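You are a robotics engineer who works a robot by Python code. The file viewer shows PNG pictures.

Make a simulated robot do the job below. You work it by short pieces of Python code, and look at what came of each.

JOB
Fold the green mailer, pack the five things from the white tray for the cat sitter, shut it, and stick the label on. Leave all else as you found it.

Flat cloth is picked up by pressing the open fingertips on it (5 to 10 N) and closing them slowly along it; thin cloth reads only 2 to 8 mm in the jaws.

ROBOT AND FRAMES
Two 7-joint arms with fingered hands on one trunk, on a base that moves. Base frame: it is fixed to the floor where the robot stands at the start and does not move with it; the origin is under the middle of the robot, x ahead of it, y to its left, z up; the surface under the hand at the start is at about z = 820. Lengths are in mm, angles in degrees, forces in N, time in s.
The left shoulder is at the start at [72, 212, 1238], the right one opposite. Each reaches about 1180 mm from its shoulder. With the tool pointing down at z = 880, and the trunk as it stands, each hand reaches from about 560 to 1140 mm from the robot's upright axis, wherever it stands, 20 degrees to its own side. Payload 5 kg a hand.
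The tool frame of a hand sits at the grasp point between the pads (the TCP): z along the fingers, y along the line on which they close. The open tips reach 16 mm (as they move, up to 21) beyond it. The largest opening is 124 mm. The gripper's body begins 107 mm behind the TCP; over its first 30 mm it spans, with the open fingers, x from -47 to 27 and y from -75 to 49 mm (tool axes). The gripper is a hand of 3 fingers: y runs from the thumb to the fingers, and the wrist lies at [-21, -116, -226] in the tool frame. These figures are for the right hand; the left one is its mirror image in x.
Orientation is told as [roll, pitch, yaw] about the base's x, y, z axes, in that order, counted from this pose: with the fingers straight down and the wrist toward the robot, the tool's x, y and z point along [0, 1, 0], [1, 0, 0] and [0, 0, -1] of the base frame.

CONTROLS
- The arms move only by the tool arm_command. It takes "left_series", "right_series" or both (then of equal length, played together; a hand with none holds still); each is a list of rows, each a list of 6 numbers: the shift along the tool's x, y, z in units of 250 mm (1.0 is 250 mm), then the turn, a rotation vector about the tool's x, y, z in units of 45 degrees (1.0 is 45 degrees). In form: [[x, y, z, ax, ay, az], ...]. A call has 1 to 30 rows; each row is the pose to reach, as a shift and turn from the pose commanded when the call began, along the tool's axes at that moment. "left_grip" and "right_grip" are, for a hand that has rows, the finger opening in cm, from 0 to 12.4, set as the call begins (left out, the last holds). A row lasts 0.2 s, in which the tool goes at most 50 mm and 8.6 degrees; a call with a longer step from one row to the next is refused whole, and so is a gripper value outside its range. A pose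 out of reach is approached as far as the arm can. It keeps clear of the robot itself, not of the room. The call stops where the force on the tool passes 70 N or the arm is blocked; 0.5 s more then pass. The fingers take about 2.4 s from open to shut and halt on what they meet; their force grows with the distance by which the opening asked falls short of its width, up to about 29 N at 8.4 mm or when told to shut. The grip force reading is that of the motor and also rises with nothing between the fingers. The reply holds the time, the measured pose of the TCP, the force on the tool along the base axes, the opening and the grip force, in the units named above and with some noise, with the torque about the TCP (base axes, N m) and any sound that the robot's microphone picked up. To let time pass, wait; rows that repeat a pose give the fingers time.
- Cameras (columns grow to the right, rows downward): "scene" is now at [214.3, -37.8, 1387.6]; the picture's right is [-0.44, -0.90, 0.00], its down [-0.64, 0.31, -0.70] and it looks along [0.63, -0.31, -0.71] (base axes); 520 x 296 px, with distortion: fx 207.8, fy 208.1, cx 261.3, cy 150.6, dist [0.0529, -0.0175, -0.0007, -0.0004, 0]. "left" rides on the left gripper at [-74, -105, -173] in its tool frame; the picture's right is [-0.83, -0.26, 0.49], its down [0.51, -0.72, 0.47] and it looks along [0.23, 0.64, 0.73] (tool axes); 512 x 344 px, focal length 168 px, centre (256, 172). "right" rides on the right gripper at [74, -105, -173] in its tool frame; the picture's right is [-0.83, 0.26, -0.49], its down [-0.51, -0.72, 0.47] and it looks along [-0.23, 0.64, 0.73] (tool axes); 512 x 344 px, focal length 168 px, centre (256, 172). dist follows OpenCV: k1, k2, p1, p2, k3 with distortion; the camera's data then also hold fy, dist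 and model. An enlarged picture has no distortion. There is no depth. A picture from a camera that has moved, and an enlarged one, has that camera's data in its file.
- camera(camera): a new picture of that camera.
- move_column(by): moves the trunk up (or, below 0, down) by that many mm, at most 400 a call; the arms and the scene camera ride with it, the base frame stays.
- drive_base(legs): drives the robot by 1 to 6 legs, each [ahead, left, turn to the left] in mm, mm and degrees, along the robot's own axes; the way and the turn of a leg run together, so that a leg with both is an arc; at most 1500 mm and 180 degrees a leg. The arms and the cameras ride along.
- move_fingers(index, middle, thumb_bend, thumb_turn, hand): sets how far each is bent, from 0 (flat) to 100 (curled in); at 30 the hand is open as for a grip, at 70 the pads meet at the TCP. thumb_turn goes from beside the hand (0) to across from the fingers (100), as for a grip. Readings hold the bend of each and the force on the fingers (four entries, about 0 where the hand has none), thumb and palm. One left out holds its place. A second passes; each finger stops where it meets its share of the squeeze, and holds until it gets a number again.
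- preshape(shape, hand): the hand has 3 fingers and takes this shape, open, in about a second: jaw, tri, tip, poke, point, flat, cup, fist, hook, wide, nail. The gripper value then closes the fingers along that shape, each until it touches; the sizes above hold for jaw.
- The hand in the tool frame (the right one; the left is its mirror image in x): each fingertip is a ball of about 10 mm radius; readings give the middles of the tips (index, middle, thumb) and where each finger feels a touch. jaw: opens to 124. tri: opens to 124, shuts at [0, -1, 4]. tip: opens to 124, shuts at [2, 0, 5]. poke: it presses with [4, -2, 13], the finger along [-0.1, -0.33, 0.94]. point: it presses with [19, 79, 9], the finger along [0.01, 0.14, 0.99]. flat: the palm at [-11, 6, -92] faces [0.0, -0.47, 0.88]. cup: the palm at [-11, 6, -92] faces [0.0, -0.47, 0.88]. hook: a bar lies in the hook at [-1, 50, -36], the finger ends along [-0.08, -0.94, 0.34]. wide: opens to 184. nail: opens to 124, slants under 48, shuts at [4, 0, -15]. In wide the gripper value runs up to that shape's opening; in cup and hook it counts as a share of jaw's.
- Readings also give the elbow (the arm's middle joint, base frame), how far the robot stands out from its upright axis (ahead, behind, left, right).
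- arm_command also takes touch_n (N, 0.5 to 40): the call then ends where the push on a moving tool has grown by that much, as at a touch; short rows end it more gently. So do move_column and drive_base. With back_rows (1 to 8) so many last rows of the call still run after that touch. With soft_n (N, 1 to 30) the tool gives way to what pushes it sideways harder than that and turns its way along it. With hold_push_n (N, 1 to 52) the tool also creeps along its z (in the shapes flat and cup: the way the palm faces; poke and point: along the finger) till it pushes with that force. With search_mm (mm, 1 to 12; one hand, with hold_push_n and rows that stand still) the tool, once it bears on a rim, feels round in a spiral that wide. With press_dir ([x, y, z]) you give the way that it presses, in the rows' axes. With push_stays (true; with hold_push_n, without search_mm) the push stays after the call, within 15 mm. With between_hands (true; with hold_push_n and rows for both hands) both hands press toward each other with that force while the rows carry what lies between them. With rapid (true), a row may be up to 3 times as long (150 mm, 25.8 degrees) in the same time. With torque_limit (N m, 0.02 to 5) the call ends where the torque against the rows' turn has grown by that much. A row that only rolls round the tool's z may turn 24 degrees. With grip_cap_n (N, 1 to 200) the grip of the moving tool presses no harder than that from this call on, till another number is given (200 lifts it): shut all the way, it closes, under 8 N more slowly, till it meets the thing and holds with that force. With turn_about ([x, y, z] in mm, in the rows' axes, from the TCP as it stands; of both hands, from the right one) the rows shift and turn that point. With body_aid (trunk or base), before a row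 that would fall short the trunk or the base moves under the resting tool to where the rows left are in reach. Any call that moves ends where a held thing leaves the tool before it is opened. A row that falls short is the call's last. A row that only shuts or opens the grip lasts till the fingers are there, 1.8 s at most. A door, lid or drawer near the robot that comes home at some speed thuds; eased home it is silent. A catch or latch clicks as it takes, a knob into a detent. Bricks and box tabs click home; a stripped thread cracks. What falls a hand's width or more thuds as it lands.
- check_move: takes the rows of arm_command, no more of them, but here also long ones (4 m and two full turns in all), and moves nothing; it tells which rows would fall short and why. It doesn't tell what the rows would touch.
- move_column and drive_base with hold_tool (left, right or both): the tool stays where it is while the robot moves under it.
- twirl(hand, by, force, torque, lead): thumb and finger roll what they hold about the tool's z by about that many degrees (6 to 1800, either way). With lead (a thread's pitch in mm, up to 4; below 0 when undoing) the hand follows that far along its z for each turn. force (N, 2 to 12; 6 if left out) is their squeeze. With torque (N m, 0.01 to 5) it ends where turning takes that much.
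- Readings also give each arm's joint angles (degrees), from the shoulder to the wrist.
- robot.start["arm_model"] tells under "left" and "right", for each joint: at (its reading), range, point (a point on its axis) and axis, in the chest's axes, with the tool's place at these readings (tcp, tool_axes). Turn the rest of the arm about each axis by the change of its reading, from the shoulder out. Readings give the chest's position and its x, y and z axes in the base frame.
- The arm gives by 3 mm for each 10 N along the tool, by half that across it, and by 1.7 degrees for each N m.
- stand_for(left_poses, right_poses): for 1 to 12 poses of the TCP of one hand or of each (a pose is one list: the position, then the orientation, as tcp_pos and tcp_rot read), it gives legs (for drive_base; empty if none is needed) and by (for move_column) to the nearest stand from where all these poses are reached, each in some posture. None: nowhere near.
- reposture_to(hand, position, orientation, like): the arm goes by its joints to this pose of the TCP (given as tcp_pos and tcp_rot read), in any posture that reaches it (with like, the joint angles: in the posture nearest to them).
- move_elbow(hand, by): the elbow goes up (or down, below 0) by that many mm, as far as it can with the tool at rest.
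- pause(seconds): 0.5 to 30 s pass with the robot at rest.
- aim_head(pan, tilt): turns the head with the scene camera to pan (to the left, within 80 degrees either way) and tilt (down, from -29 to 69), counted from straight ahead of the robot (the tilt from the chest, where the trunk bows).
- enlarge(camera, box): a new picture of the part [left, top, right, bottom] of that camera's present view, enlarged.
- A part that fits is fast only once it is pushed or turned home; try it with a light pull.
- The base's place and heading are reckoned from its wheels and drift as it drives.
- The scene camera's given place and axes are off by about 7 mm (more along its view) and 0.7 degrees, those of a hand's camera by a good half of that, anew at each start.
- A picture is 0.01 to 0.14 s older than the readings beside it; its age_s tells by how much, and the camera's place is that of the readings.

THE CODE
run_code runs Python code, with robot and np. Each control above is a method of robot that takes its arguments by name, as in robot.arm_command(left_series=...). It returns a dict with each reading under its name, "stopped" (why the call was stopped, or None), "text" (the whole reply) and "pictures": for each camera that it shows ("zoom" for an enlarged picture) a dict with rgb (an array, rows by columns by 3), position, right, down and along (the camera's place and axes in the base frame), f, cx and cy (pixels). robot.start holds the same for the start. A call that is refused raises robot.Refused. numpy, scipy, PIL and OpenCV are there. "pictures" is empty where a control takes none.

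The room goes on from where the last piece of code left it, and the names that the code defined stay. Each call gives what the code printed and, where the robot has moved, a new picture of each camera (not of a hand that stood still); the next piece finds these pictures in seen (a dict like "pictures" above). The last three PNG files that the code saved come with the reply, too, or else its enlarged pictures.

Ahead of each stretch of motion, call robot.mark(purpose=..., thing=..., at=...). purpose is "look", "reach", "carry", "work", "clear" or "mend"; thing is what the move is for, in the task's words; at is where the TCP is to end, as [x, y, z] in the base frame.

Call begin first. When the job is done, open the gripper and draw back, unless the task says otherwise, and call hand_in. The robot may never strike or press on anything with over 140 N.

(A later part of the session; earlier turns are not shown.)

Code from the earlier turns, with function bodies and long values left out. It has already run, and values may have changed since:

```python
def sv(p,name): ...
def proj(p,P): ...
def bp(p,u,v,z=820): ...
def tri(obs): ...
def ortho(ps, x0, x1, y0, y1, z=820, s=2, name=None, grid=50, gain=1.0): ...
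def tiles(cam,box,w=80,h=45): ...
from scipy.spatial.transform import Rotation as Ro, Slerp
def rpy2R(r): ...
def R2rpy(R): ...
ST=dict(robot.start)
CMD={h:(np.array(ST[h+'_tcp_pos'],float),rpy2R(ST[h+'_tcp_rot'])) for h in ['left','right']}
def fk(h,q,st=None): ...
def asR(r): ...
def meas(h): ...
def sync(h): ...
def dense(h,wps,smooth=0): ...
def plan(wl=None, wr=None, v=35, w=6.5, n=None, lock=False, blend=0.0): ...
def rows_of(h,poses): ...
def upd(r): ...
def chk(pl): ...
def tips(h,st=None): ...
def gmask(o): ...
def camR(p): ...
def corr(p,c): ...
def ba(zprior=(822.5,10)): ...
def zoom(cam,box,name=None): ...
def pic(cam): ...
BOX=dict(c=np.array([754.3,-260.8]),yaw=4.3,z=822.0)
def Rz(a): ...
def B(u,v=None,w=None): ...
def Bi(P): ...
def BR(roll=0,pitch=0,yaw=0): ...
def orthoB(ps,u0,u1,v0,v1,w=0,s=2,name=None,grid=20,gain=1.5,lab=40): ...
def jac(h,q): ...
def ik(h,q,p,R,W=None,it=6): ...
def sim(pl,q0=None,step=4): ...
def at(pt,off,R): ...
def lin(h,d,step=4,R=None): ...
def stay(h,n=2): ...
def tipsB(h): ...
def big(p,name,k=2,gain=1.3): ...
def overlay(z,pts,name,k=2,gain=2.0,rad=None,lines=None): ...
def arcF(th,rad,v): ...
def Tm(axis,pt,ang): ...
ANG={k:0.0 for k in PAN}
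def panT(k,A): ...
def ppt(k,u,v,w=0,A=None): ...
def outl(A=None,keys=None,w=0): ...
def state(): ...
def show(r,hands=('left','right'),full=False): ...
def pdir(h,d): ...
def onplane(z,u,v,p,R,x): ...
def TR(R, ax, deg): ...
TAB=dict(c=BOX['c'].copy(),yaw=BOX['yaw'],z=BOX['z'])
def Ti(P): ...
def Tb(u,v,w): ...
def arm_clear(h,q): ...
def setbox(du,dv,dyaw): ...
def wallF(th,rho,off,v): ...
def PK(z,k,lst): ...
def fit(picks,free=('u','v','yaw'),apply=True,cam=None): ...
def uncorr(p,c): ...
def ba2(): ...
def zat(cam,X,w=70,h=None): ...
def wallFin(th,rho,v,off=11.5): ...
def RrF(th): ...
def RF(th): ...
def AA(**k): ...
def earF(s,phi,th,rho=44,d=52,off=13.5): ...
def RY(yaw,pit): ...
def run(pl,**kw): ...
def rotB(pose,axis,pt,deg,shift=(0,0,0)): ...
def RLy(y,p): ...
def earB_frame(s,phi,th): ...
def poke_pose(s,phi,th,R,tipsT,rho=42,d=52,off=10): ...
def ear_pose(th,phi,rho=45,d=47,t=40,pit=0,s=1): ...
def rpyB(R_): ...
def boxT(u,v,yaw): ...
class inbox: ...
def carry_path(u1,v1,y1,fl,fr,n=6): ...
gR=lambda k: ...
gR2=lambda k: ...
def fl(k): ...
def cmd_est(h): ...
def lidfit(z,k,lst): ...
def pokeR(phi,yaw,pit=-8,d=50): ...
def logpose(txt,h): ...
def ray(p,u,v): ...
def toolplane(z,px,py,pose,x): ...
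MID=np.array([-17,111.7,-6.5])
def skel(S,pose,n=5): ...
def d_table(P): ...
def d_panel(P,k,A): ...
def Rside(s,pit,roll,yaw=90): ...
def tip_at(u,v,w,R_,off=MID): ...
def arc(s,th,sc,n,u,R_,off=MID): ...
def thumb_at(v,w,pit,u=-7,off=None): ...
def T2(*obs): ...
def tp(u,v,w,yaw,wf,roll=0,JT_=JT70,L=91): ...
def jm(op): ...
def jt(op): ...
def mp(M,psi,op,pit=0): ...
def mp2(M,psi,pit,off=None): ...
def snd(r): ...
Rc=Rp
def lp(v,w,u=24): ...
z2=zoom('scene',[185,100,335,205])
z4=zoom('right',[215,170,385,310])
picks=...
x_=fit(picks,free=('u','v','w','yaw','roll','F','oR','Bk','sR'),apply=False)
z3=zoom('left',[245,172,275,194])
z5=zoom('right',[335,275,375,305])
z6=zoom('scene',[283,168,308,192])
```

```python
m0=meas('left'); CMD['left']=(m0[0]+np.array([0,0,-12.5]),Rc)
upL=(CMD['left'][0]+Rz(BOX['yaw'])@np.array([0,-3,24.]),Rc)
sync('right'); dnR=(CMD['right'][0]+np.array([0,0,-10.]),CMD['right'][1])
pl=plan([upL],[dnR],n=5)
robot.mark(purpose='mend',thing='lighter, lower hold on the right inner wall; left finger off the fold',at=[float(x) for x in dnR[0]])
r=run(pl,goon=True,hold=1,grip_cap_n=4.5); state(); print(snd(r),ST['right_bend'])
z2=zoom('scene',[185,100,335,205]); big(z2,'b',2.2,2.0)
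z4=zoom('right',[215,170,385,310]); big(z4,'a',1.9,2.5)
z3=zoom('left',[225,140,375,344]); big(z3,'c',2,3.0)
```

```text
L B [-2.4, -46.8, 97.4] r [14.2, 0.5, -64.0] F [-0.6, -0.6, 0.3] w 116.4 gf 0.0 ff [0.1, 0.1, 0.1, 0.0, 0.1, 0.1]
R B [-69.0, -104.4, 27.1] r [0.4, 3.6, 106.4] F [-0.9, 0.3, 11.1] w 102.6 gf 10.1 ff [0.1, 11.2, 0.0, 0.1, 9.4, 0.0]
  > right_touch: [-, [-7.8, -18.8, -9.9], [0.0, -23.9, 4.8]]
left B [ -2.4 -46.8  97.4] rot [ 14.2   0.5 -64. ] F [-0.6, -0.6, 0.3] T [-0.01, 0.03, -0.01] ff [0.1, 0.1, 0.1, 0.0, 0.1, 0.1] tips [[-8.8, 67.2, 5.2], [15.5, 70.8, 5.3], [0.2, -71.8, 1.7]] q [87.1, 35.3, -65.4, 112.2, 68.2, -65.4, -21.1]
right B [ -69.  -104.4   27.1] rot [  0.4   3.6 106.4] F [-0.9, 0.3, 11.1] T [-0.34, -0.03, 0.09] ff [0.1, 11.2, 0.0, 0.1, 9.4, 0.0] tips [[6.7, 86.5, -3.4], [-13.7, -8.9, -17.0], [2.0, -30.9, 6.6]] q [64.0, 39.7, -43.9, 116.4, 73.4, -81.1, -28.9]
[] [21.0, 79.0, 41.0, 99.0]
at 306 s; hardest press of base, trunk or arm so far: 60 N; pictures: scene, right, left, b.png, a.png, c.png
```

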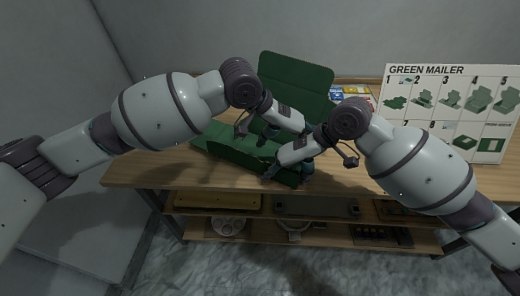

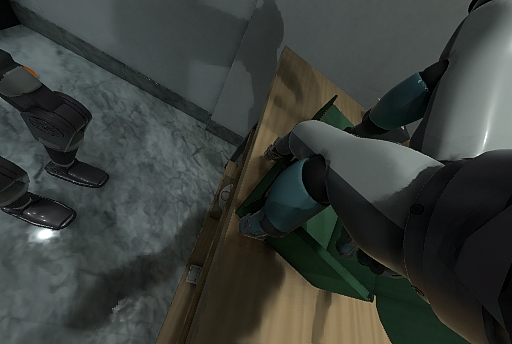

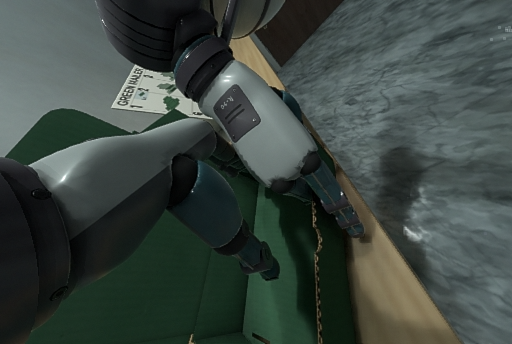

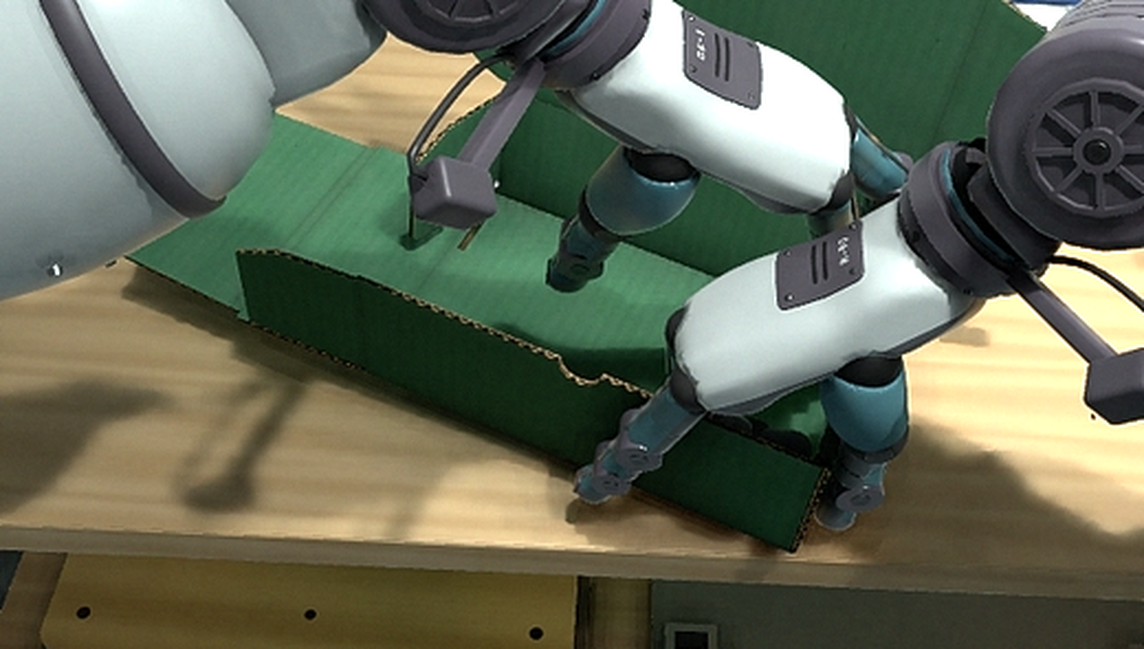

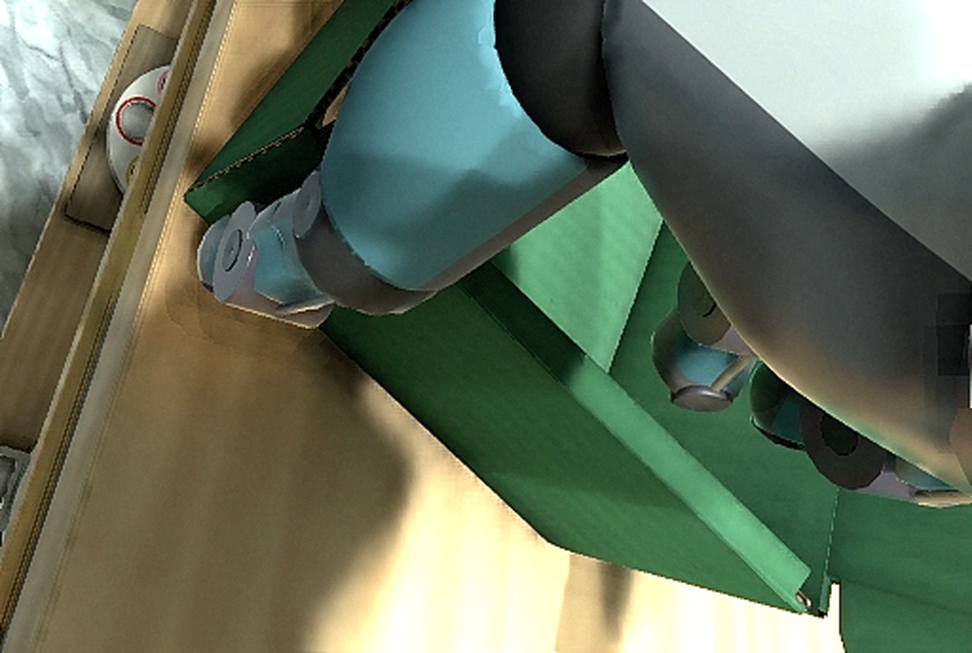

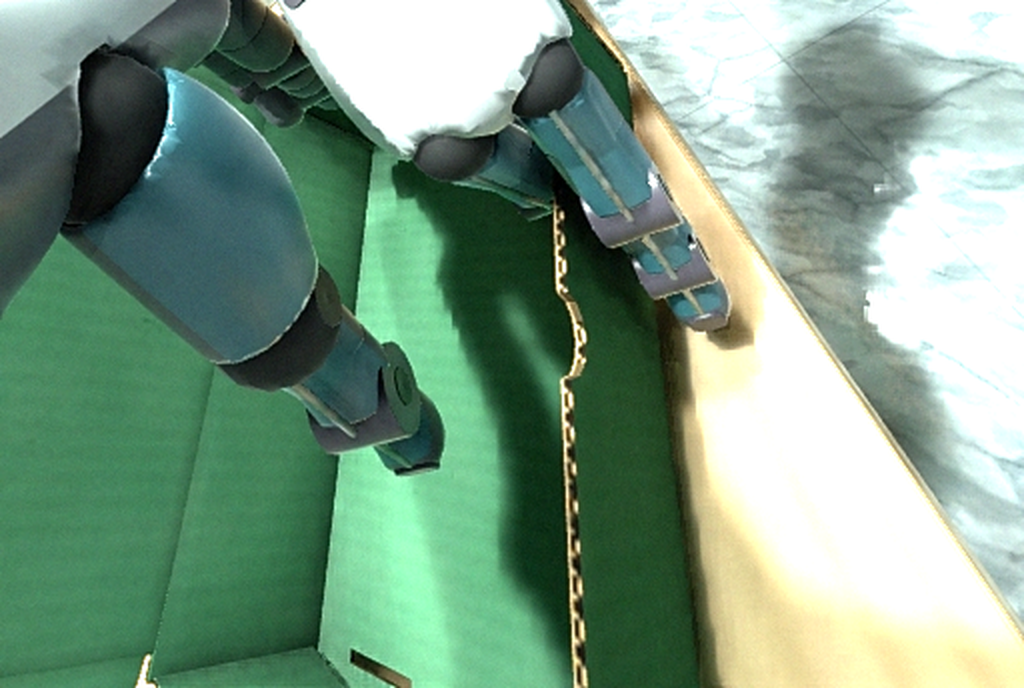

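```python
picks=PK(z2,2.2,[(463,248,'base',25,117.5),(498,192,'base',77,121),(128,258,'iL',-72,286.5),(238,316,'oL',-79,203),(237,252,'eFL',-137.5,193.5),(560,355,'F',-155.5,10.8),(606,373,'F',-155.5,-10.8),(793,550,'base',-79,-125),(823,470,'F',-155.5,-121)])+PK(z4,1.9,[(186,195,'base',-79,-125),(548,543,'base',79,-125),(800,610,'oR',79,-203),(809,569,'sR',74.5,-209.5),(823,614,'Bk',155.5,-121),(308,126,'oR',-79,-203)])+PK(z3,2,[(374,150,'base',76,-117),(319,648,'base',76,121),(558,290,'F',-155.5,-10.8),(565,380,'F',-155.5,10.8),(353,655,'base',56,117.5)])
ANG['sR']=52; ANG['iR']=128
fr=('u','v','w','yaw','roll','F','oR','Bk')
x_=fit(picks,free=fr,apply=False); print(x_.round(1))
d_=dict(zip(fr,x_)); A_=dict(ANG); 
for k in ('F','oR','Bk'): A_[k]+=d_[k]
def tilt(P): return B(np.array([d_['u'],d_['v'],d_['w']])+Rz(d_['yaw'])@Ro.from_euler('x',d_['roll'],degrees=True).as_matrix()@np.asarray(P))
h2=[tilt(ppt('sR',u,-209.5,-1.25,A_)) for u in (-74.5,25,74.5)]; h1=[tilt(ppt('sR',u,-203,-1.25,A_)) for u in (-74.5,25,74.5)]
print([Bi(p_).round(1) for p_ in h2],[Bi(p_).round(1) for p_ in h1]); print(tipsB('left'),tipsB('right'))
overlay(z4,[B(*tipsB('left')[0])],'a',1.9,2.5,lines=[np.array(h2),np.array(h1)]); overlay(z3,[B(*tipsB('left')[0])],'c',2,3.0,lines=[np.array(h2),np.array(h1)])
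```

```text
fit {'u': np.float64(-0.5), 'v': np.float64(-0.8), 'w': np.float64(8.6), 'yaw': np.float64(0.2), 'roll': np.float64(4.8), 'F': np.float64(88.9), 'oR': np.float64(92.3), 'Bk': np.float64(85.5)} res mm [1.1, 1.1, 4.5, 0.5, 2.5, 1.5, 2.7, 2.1, 2.8, 3.4, 5.0, 2.3, 1.6, 2.2, 0.4, 0.6, 0.4, 1.6, 0.7, 0.4] 
[-0.5 -0.8  8.6  0.2  4.8 -2.8  6.1  4.4]
[array([ -74.5, -123.3,   80.5]), array([  25. , -122.8,   80.5]), array([  74.5, -122.6,   80.5])] [array([ -74.5, -128.2,   76.3]), array([  25. , -127.8,   76.3]), array([  74.5, -127.6,   76.3])]
[[  20.6 -110.4   89.6]
 [  43.3 -103.3   95.4]
 [ -33.3   18.    96.4]] [[ -99.8  -23.3   25.1]
 [ -53.5 -108.    44.5]
 [ -62.1 -135.    22.5]]
at 306 s; hardest press of base, trunk or arm so far: 60 N; pictures: a.png, c.png
```

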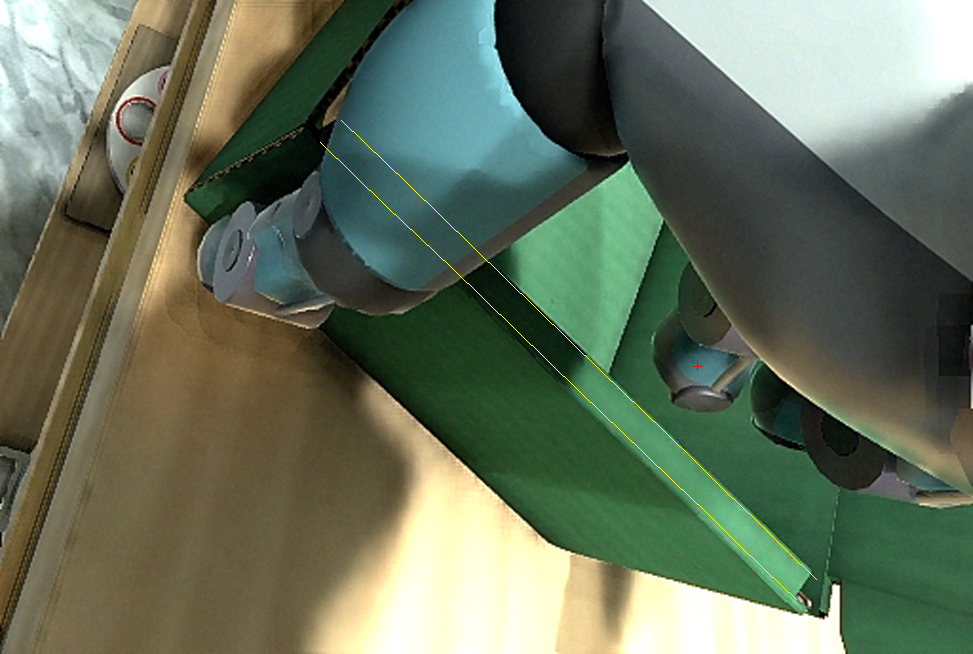

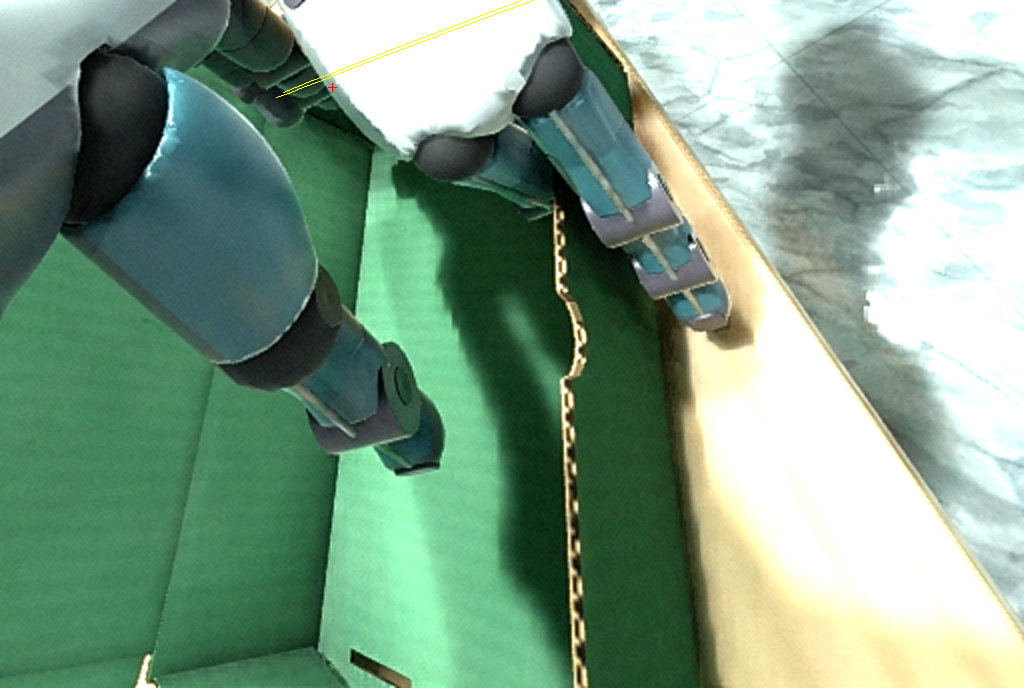

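```python
sync('left'); Rc2=TR(RY(-86,0),'y',4); LC=np.array([3.5,70,5])
def lp2(v,w,u=30): return (at(B(u,v,w),LC,Rc2),Rc2)
pa=plan([(CMD['left'][0]+np.array([0,0,6.]),None),lp2(-122,102),lp2(-125,96)],None,v=8,w=5,blend=1); sim(pa)
robot.mark(purpose='work',thing='press the top of the right inner wall till its tabs click',at=[float(x) for x in lp2(-118,88)[0]])
r=run(pa,goon=True); print(tipsB('left'))
pb={'left':[lp2(v,w) for v,w in [(-125,93),(-124.5,90),(-122,88),(-119,86),(-117,83),(-115.5,80),(-114,77),(-112.5,74),(-111,71),(-110,68)]]}
r=run(pb,touch_n=36); print(tipsB('left'),snd(r)); print([k for k in r.keys() if not k.startswith('left') and not k.startswith('right')]); state()
z4=zoom('right',[215,170,385,310]); big(z4,'a',1.9,2.5)
z2=zoom('scene',[185,100,335,205]); big(z2,'b',2.2,2.0)
z6=zoom('scene',[283,168,308,192]); big(z6,'c',2,3.5)
```

```text
left n 7 q [ 91.  28. -65.  95.  93. -75. -50.] elbow [-283.  346.  241.] wrist [-35. -11. 327.] {'table': 174, 'wall': 180, 'card': 364} err 0.1
L B [20.5, -55.6, 101.7] r [4.0, 0.0, -86.0] F [0.4, -0.1, 0.2] w 116.4 gf 0.2 ff [0.0, 0.1, 0.1, 0.0, 0.0, 0.0]
  > right_touch: [-, [-7.7, -19.7, -10.0], [0.4, -23.6, 5.2]]
[[  16.2 -122.1   95.6]
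 [  41.2 -125.1   97.5]
 [  15.8   16.   100. ]]
!! off left 13.1 4.3
L B [21.9, -43.7, 85.4] r [5.0, -4.2, -86.2] F [-1.3, -2.9, 28.3] w 115.8 gf 0.1 ff [5.0, 23.6, 0.0, 0.0, 0.0, 0.0]
  > left_touch: [[-10.6, 77.8, 11.3], [11.1, 81.2, 13.8], -]
  > right_touch: [-, [-8.8, -18.3, -9.6], [0.3, -23.5, 5.1]]
[[  18.6 -113.7   86.2]
 [  42.7 -119.4   90. ]
 [  17.5   27.6   78.5]] []
['stopped', 'text', 'time_s', 'trunk travel left (down, up)', 'robot x, y, heading', 'stands out', 'chest position', 'chest axes', 'head pan, tilt', 'hardest press of base, trunk or arm so far', 'stops so far', 'pictures']
left B [ 21.9 -43.7  85.4] rot [  5.   -4.2 -86.2] F [-1.3, -2.9, 28.3] T [-2.26, 0.31, -0.05] ff [5.0, 23.6, 0.0, 0.0, 0.0, 0.0] tips [[-8.3, 69.5, 3.6], [15.6, 77.0, 2.4], [0.2, -71.8, 1.7]] q [88.2, 29.4, -63.1, 93.8, 95.0, -73.2, -54.5]
right B [ -69.2 -105.5   28. ] rot [  0.3   3.7 106.6] F [4.8, 4.6, 9.1] T [-0.37, 0.03, 0.16] ff [0.0, 14.4, 0.0, 0.1, 8.5, 0.0] tips [[6.7, 86.5, -3.4], [-14.1, -8.8, -16.1], [2.1, -31.9, 6.1]] q [64.0, 39.6, -44.0, 116.0, 73.5, -81.1, -29.3]
at 313 s; hardest press of base, trunk or arm so far: 60 N; pictures: scene, left, a.png, b.png, c.png
```

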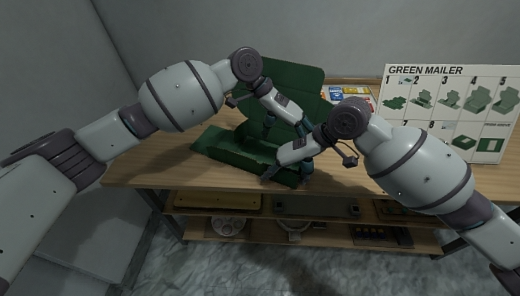

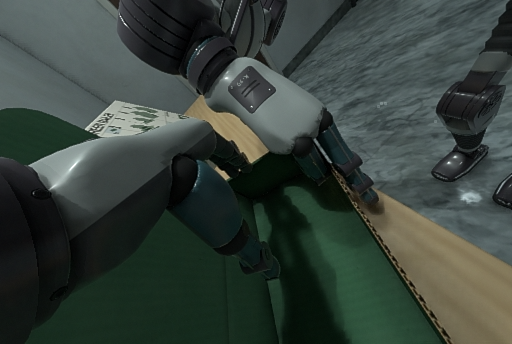

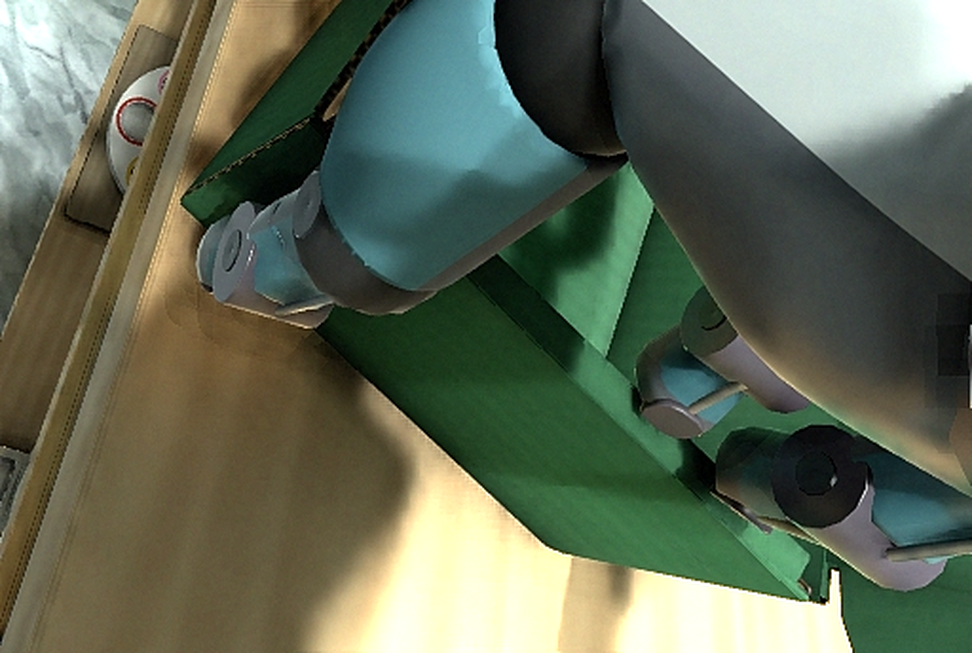

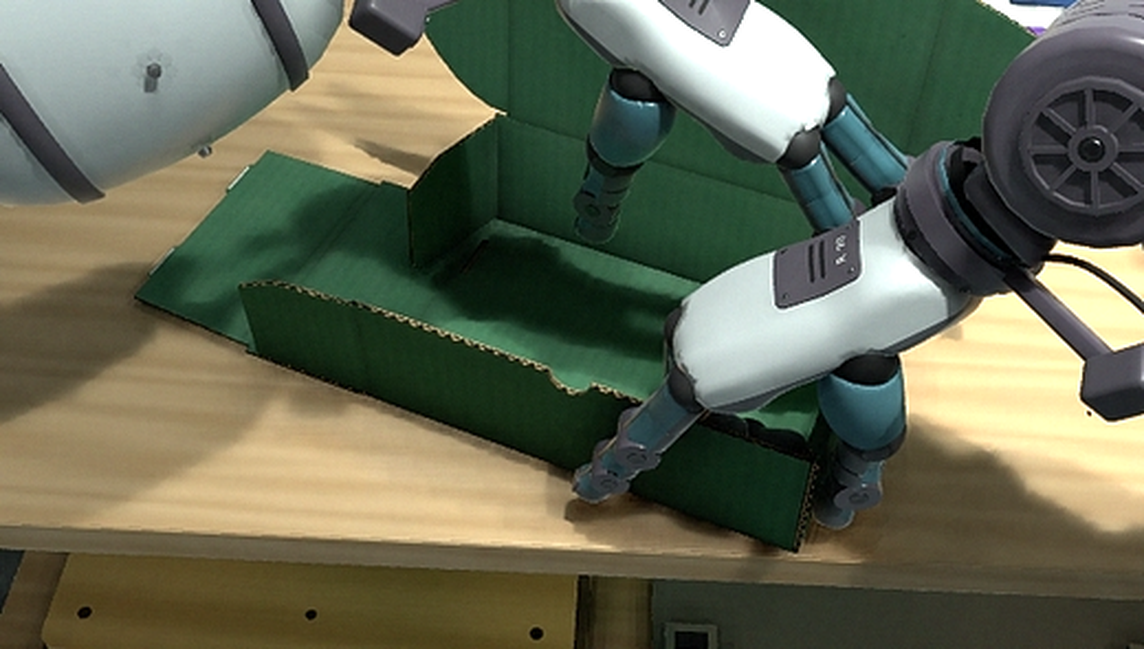

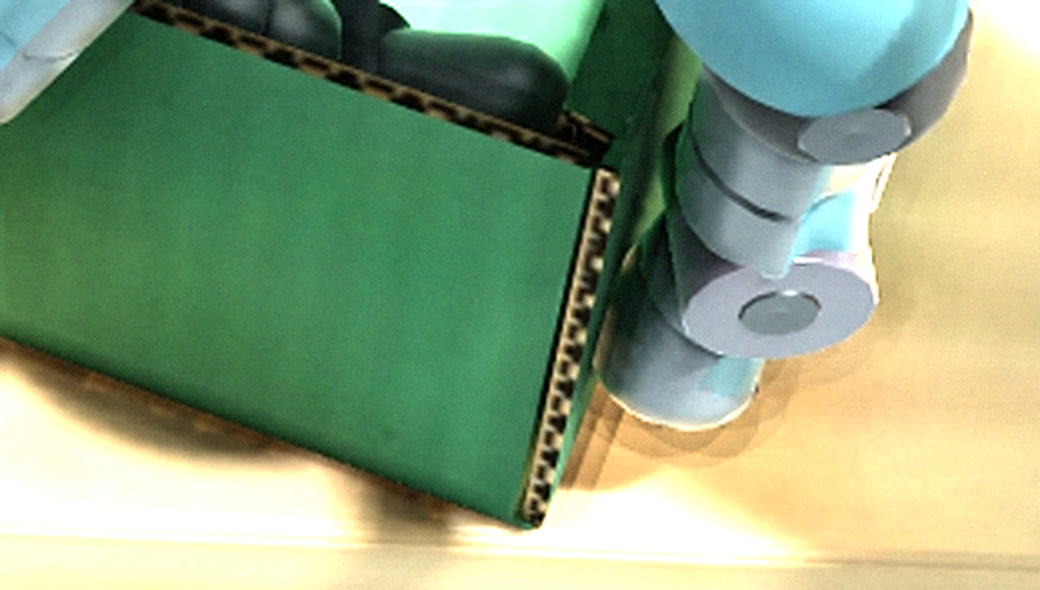

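```python
z3=zoom('left',[240,165,330,215]); big(z3,'c',1.9,5.0)
z7=zoom('left',[250,182,285,207]); big(z7,'a',1.9,7.0)
z5=zoom('right',[335,275,375,305]); big(z5,'b',1.8,2.5)
```

```text
at 316 s; hardest press of base, trunk or arm so far: 60 N; pictures: c.png, a.png, b.png
```

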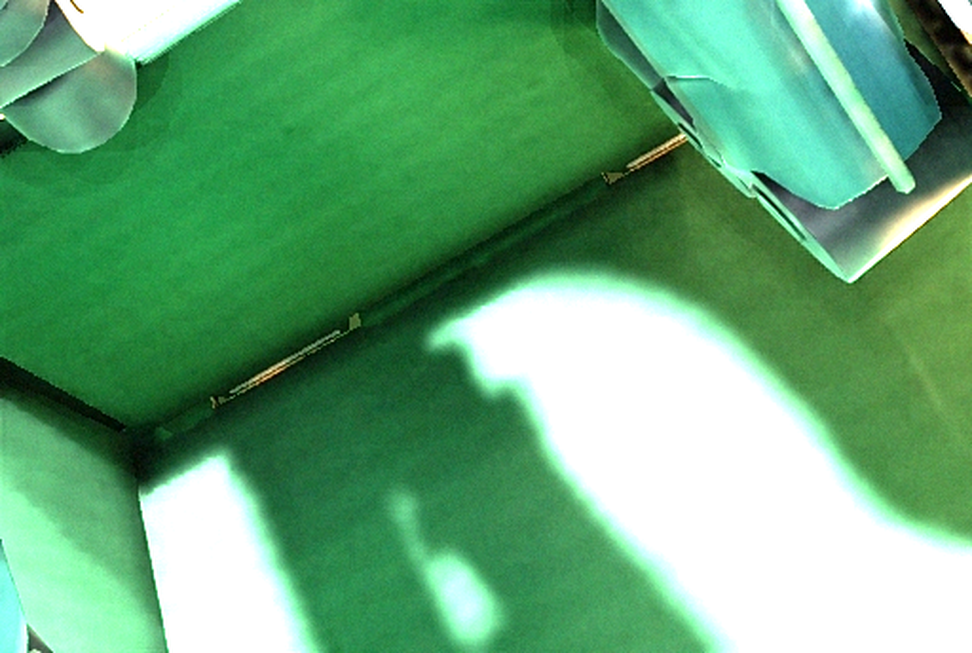

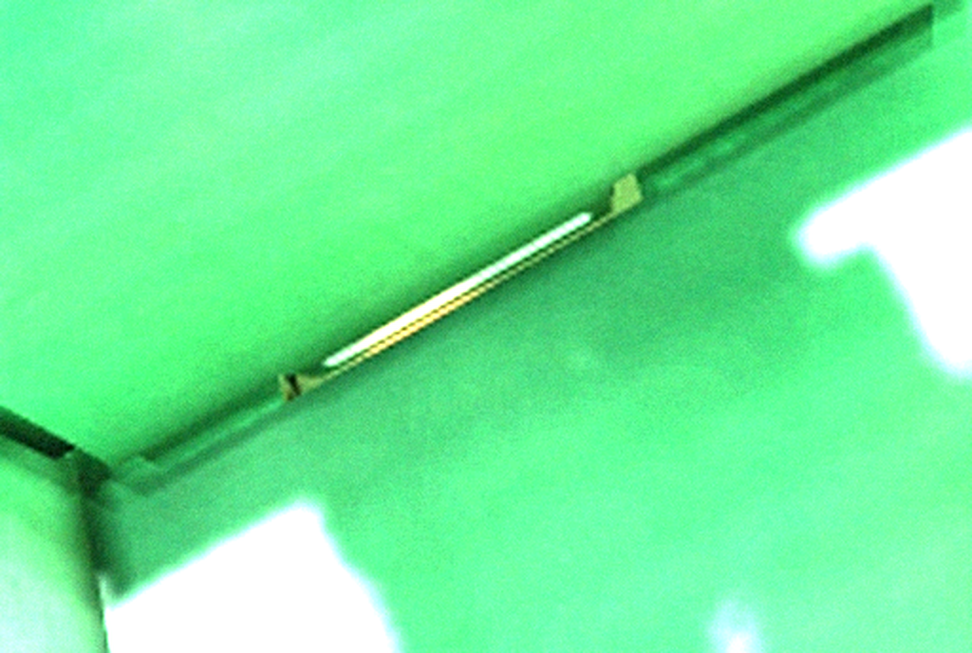

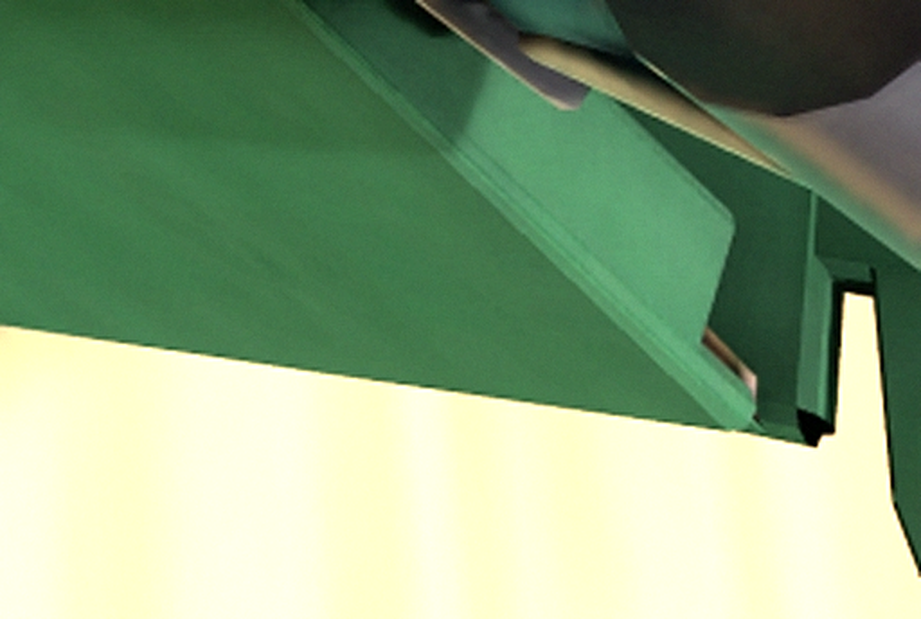

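```python
pl=lin('left',[0,1.5,-13],step=2)
r=run(pl,touch_n=20); print(tipsB('left'),snd(r)); print([k for k in r.keys() if not k.startswith('left') and not k.startswith('right')]); state()
z3=zoom('left',[240,165,330,215]); big(z3,'c',1.9,5.0)
z5=zoom('right',[315,260,375,305]); big(z5,'b',1.8,2.5)
z6=zoom('scene',[283,168,308,192]); big(z6,'a',2,3.5)
```

```text
!! off left 12.6 2.4
L B [21.5, -43.4, 84.9] r [5.2, -6.6, -86.3] F [-2.1, -3.5, 45.3] w 115.5 gf 0.1 ff [16.0, 29.2, 0.0, 0.1, 0.0, 0.0]
  > left_touch: [[-13.4, 73.3, 11.4], [9.7, 77.3, 14.9], -]
  > right_touch: [-, [-8.1, -16.1, -8.2], [0.2, -24.3, 5.6]]
  > heard: click, click
[[  18.6 -111.6   87.3]
 [  42.6 -114.5   90.4]
 [  17.3   27.6   75. ]] ['heard: click, click']
['stopped', 'text', 'time_s', 'trunk travel left (down, up)', 'robot x, y, heading', 'stands out', 'chest position', 'chest axes', 'head pan, tilt', 'heard', 'hardest press of base, trunk or arm so far', 'stops so far', 'pictures']
left B [ 21.5 -43.4  84.9] rot [  5.2  -6.6 -86.3] F [-2.1, -3.5, 45.3] T [-3.44, 0.63, -0.05] ff [16.0, 29.2, 0.0, 0.1, 0.0, 0.0] tips [[-7.8, 67.6, 4.7], [16.1, 72.4, 4.3], [0.2, -71.8, 1.7]] q [86.8, 29.7, -61.9, 93.2, 96.6, -72.2, -56.5]
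right B [ -70.4 -102.7   28.4] rot [  0.2   3.6 106.6] F [6.0, 4.1, 7.9] T [-0.27, 0.04, 0.23] ff [0.0, 13.6, 0.0, 0.1, 7.6, 0.0] tips [[6.7, 86.5, -3.4], [-14.1, -8.4, -15.0], [1.9, -31.2, 6.1]] q [63.9, 39.6, -44.0, 115.9, 73.5, -80.9, -29.5]
at 322 s; hardest press of base, trunk or arm so far: 60 N; pictures: scene, left, c.png, b.png, a.png
```

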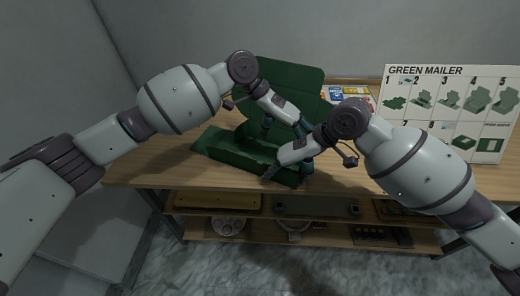

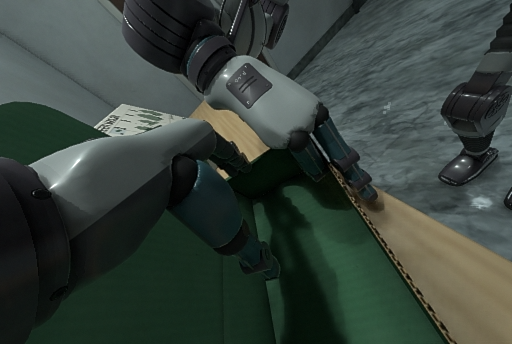

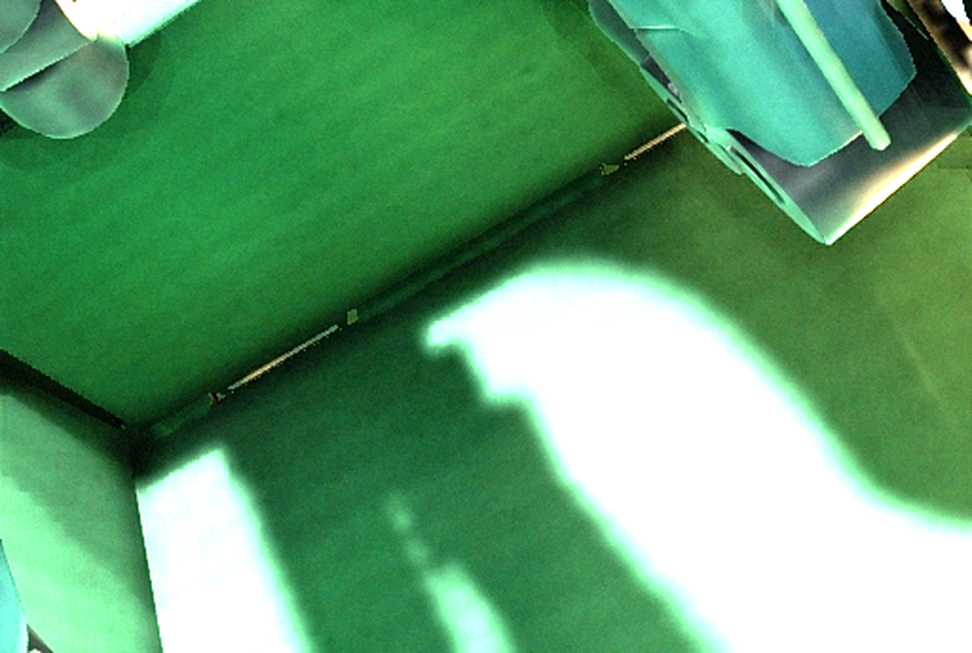

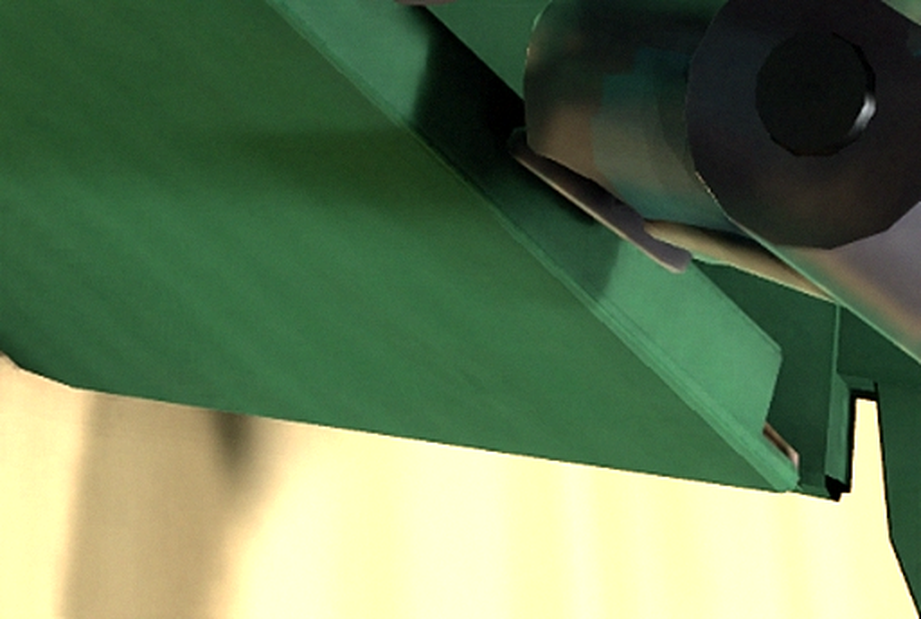

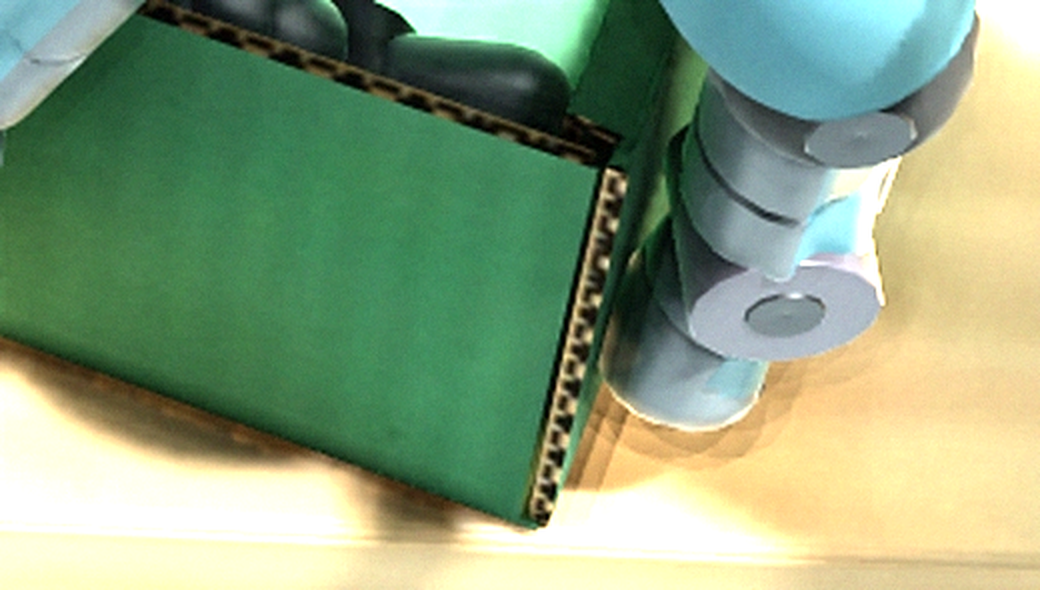

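```python
ANG.update(AA(oR=90,sR=88,iR=92,eBR=90,eFR=90,eBL=72,F=89,Bk=85.5))
z2=zoom('scene',[185,100,335,205])
picks=PK(z2,2.2,[(268,151,'iL',72,286.5),(136,298,'iL',-72,286.5),(381,181,'oL',79,203),(241,286,'eFL',-137.5,193.5),(548,368,'F',-155.5,10.8),(594,386,'F',-155.5,-10.8),(797,549,'base',-79,-125),(811,462,'F',-155.5,-121),(498,113,'Bk',155.5,121)])
x_=fit(picks,free=('u','v','yaw','F','Bk')); overlay(z2,[],'b',2.2,2.0,lines=outl())
BN=boxT(0,-110,4)
Rg=RY(90,12)
gpose=lambda: (B(5,-121.5,21),RY(90,12))
qR=sim({'right':plan(None,[(B(-68,-108,100),None),(B(5,-118,105),RY(90,10)),gpose()])['right']})
with inbox(BN):
    g2=gpose()
qR=sim({'right':[(gpose()[0]*(1-k)+g2[0]*k,Slerp([0,1],Ro.from_matrix([gpose()[1],g2[1]]))(k).as_matrix()) for k in np.linspace(0,1,8)]},q0=qR)
FL=np.array([15,112,-9.])
with inbox(BN):
    seq=[(B(-100,270,120),RY(-65,-8)),(at(B(-105,168,45),FL,RY(-75,-8)),RY(-75,-8)),(at(B(-25,90,45),FL,RY(-88,-8)),RY(-88,-8)),(at(B(-10,310,40),FL,RY(-80,-12)),RY(-80,-12)),(at(B(0,215,105),FL,RY(-85,-20)),RY(-85,-20)),(B(0,160,115),RY(-90,-22)),(B(0,121,40),RY(-90,0))]
q_={'left':np.array(ST['left_joint angles'])}; prev=CMD['left']
for pose in seq:
    path=[(prev[0]*(1-k)+pose[0]*k,Slerp([0,1],Ro.from_matrix([prev[1],pose[1]]))(k).as_matrix()) for k in np.linspace(0,1,8)]
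    q_=sim({'left':path},q0=q_); prev=pose
```

```text
fit {'u': np.float64(-0.6), 'v': np.float64(-1.7), 'yaw': np.float64(1.0), 'F': np.float64(86.7), 'Bk': np.float64(82.4)} res mm [0.4, 1.0, 2.1, 0.5, 1.8, 1.8, 0.9, 0.8, 0.7] 
box in table frame [-75.8 -61.3   0. ] -20.67
right n 8 q [ 69.  39. -46. 109.  66. -84. -18.] elbow [-414. -553.  146.] wrist [-117. -246.  266.] {'table': 124, 'wall': 826, 'card': 197} err 0.0
right n 8 q [ 80.  33. -48.  81.  78. -90. -59.] elbow [-342. -507.  189.] wrist [  39. -296.  266.] {'table': 123, 'wall': 831, 'card': 68} err 0.0
left n 8 q [ 75.  66. -52. 117.  89. -53. -20.] elbow [-505.  578.  288.] wrist [-171.  290.  327.] {'table': 159, 'wall': 0, 'card': 388} err 0.0
left n 8 q [ 67.  67. -55. 116.  93. -48. -37.] elbow [-530.  580.  264.] wrist [-194.  294.  228.] {'table': 154, 'wall': -2, 'card': 676} err 0.2
left n 8 q [ 77.  48. -57.  96.  99. -63. -52.] elbow [-412.  490.  214.] wrist [-52. 233. 228.] {'table': 128, 'wall': -2, 'card': 583} err 0.2
left n 8 q [ 67.  64. -48.  89. 116. -62. -71.] elbow [-517.  570.  253.] wrist [-90. 460. 204.] {'table': 128, 'wall': 7, 'card': 583} err 0.0
left n 8 q [ 71.  57. -47.  90. 118. -64. -69.] elbow [-471.  539.  230.] wrist [-54. 390. 231.] {'table': 131, 'wall': 7, 'card': 738} err 0.2
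left n 8 q [ 80.  44. -52.  90. 112. -64. -59.] elbow [-381.  465.  219.] wrist [ -3. 242. 281.] {'table': 140, 'wall': 39, 'card': 590} err 0.2
left n 8 q [ 88.  37. -65.  88.  92. -68. -45.] elbow [-329.  417.  238.] wrist [  5. 128. 266.] {'table': 160, 'wall': 112, 'card': 475} err 0.0
at 324 s; hardest press of base, trunk or arm so far: 60 N; pictures: b.png
```

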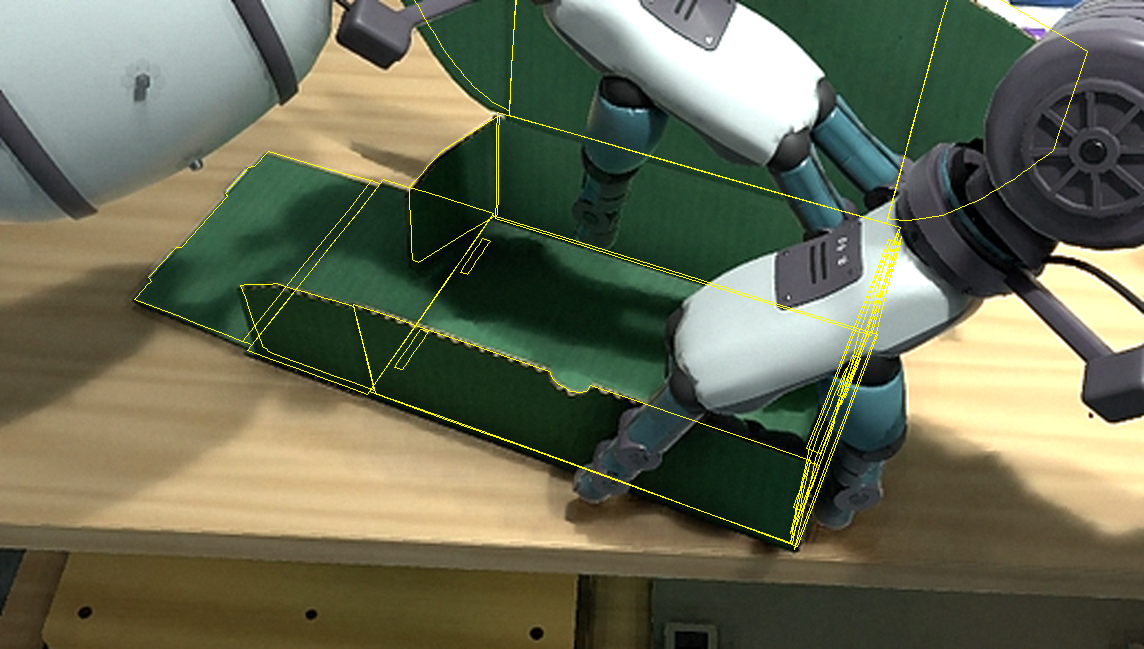

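```python
import inspect
print(ANG); print(BOX, TAB); print(MID,LC)
state()
```

```text
{'base': 0.0, 'F': np.float64(86.69743306434539), 'Bk': np.float64(82.4299294344263), 'lid': -4, 'tuck': 0.0, 'eFL': 0, 'eBL': 72, 'oL': 0.0, 'sL': 0.0, 'iL': 0.0, 'fL': 0.0, 'eFR': 90, 'eBR': 90, 'oR': 90, 'sR': 88, 'iR': 92, 'fR': 0.0}
{'c': array([ 683.81997137, -326.61079987]), 'yaw': np.float64(-16.373475035770138), 'z': 822.0} {'c': array([ 754.82333235, -259.75782763]), 'yaw': 4.3, 'z': 822.0}
[-17.  111.7  -6.5] [ 3.5 70.   5. ]
left B [ 21.3 -42.2  84.9] rot [  5.2  -6.6 -87.3] F [-2.1, -3.5, 45.3] T [-3.44, 0.63, -0.05] ff [16.0, 29.2, 0.0, 0.1, 0.0, 0.0] tips [[-7.8, 67.6, 4.7], [16.1, 72.4, 4.3], [0.2, -71.8, 1.7]] q [86.8, 29.7, -61.9, 93.2, 96.6, -72.2, -56.5]
right B [-71.6 -99.7  28.4] rot [  0.2   3.6 105.6] F [6.0, 4.1, 7.9] T [-0.27, 0.04, 0.23] ff [0.0, 13.6, 0.0, 0.1, 7.6, 0.0] tips [[6.7, 86.5, -3.4], [-14.1, -8.4, -15.0], [1.9, -31.2, 6.1]] q [63.9, 39.6, -44.0, 115.9, 73.5, -80.9, -29.5]
at 324 s; hardest press of base, trunk or arm so far: 60 N; pictures: none, as the robot has not moved
```

```python
r=robot.camera(camera='scene')
from PIL import Image
Image.fromarray(r['pictures']['scene']['rgb']).resize((1560,888),Image.LANCZOS).save('/tmp/s.png')
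z=zoom('scene',[160,40,345,200]); 
print(z.keys() if isinstance(z,dict) else type(z))
Image.fromarray(z['rgb']).resize((int(z['rgb'].shape[1]*2.4),int(z['rgb'].shape[0]*2.4)),Image.LANCZOS).save('/tmp/z.png')
```

```text
dict_keys(['position', 'right', 'down', 'along', 'f', 'cx', 'cy', 'age_s', 'rgb', 'cam'])
at 327 s; hardest press of base, trunk or arm so far: 60 N; pictures: s.png, z.png
```

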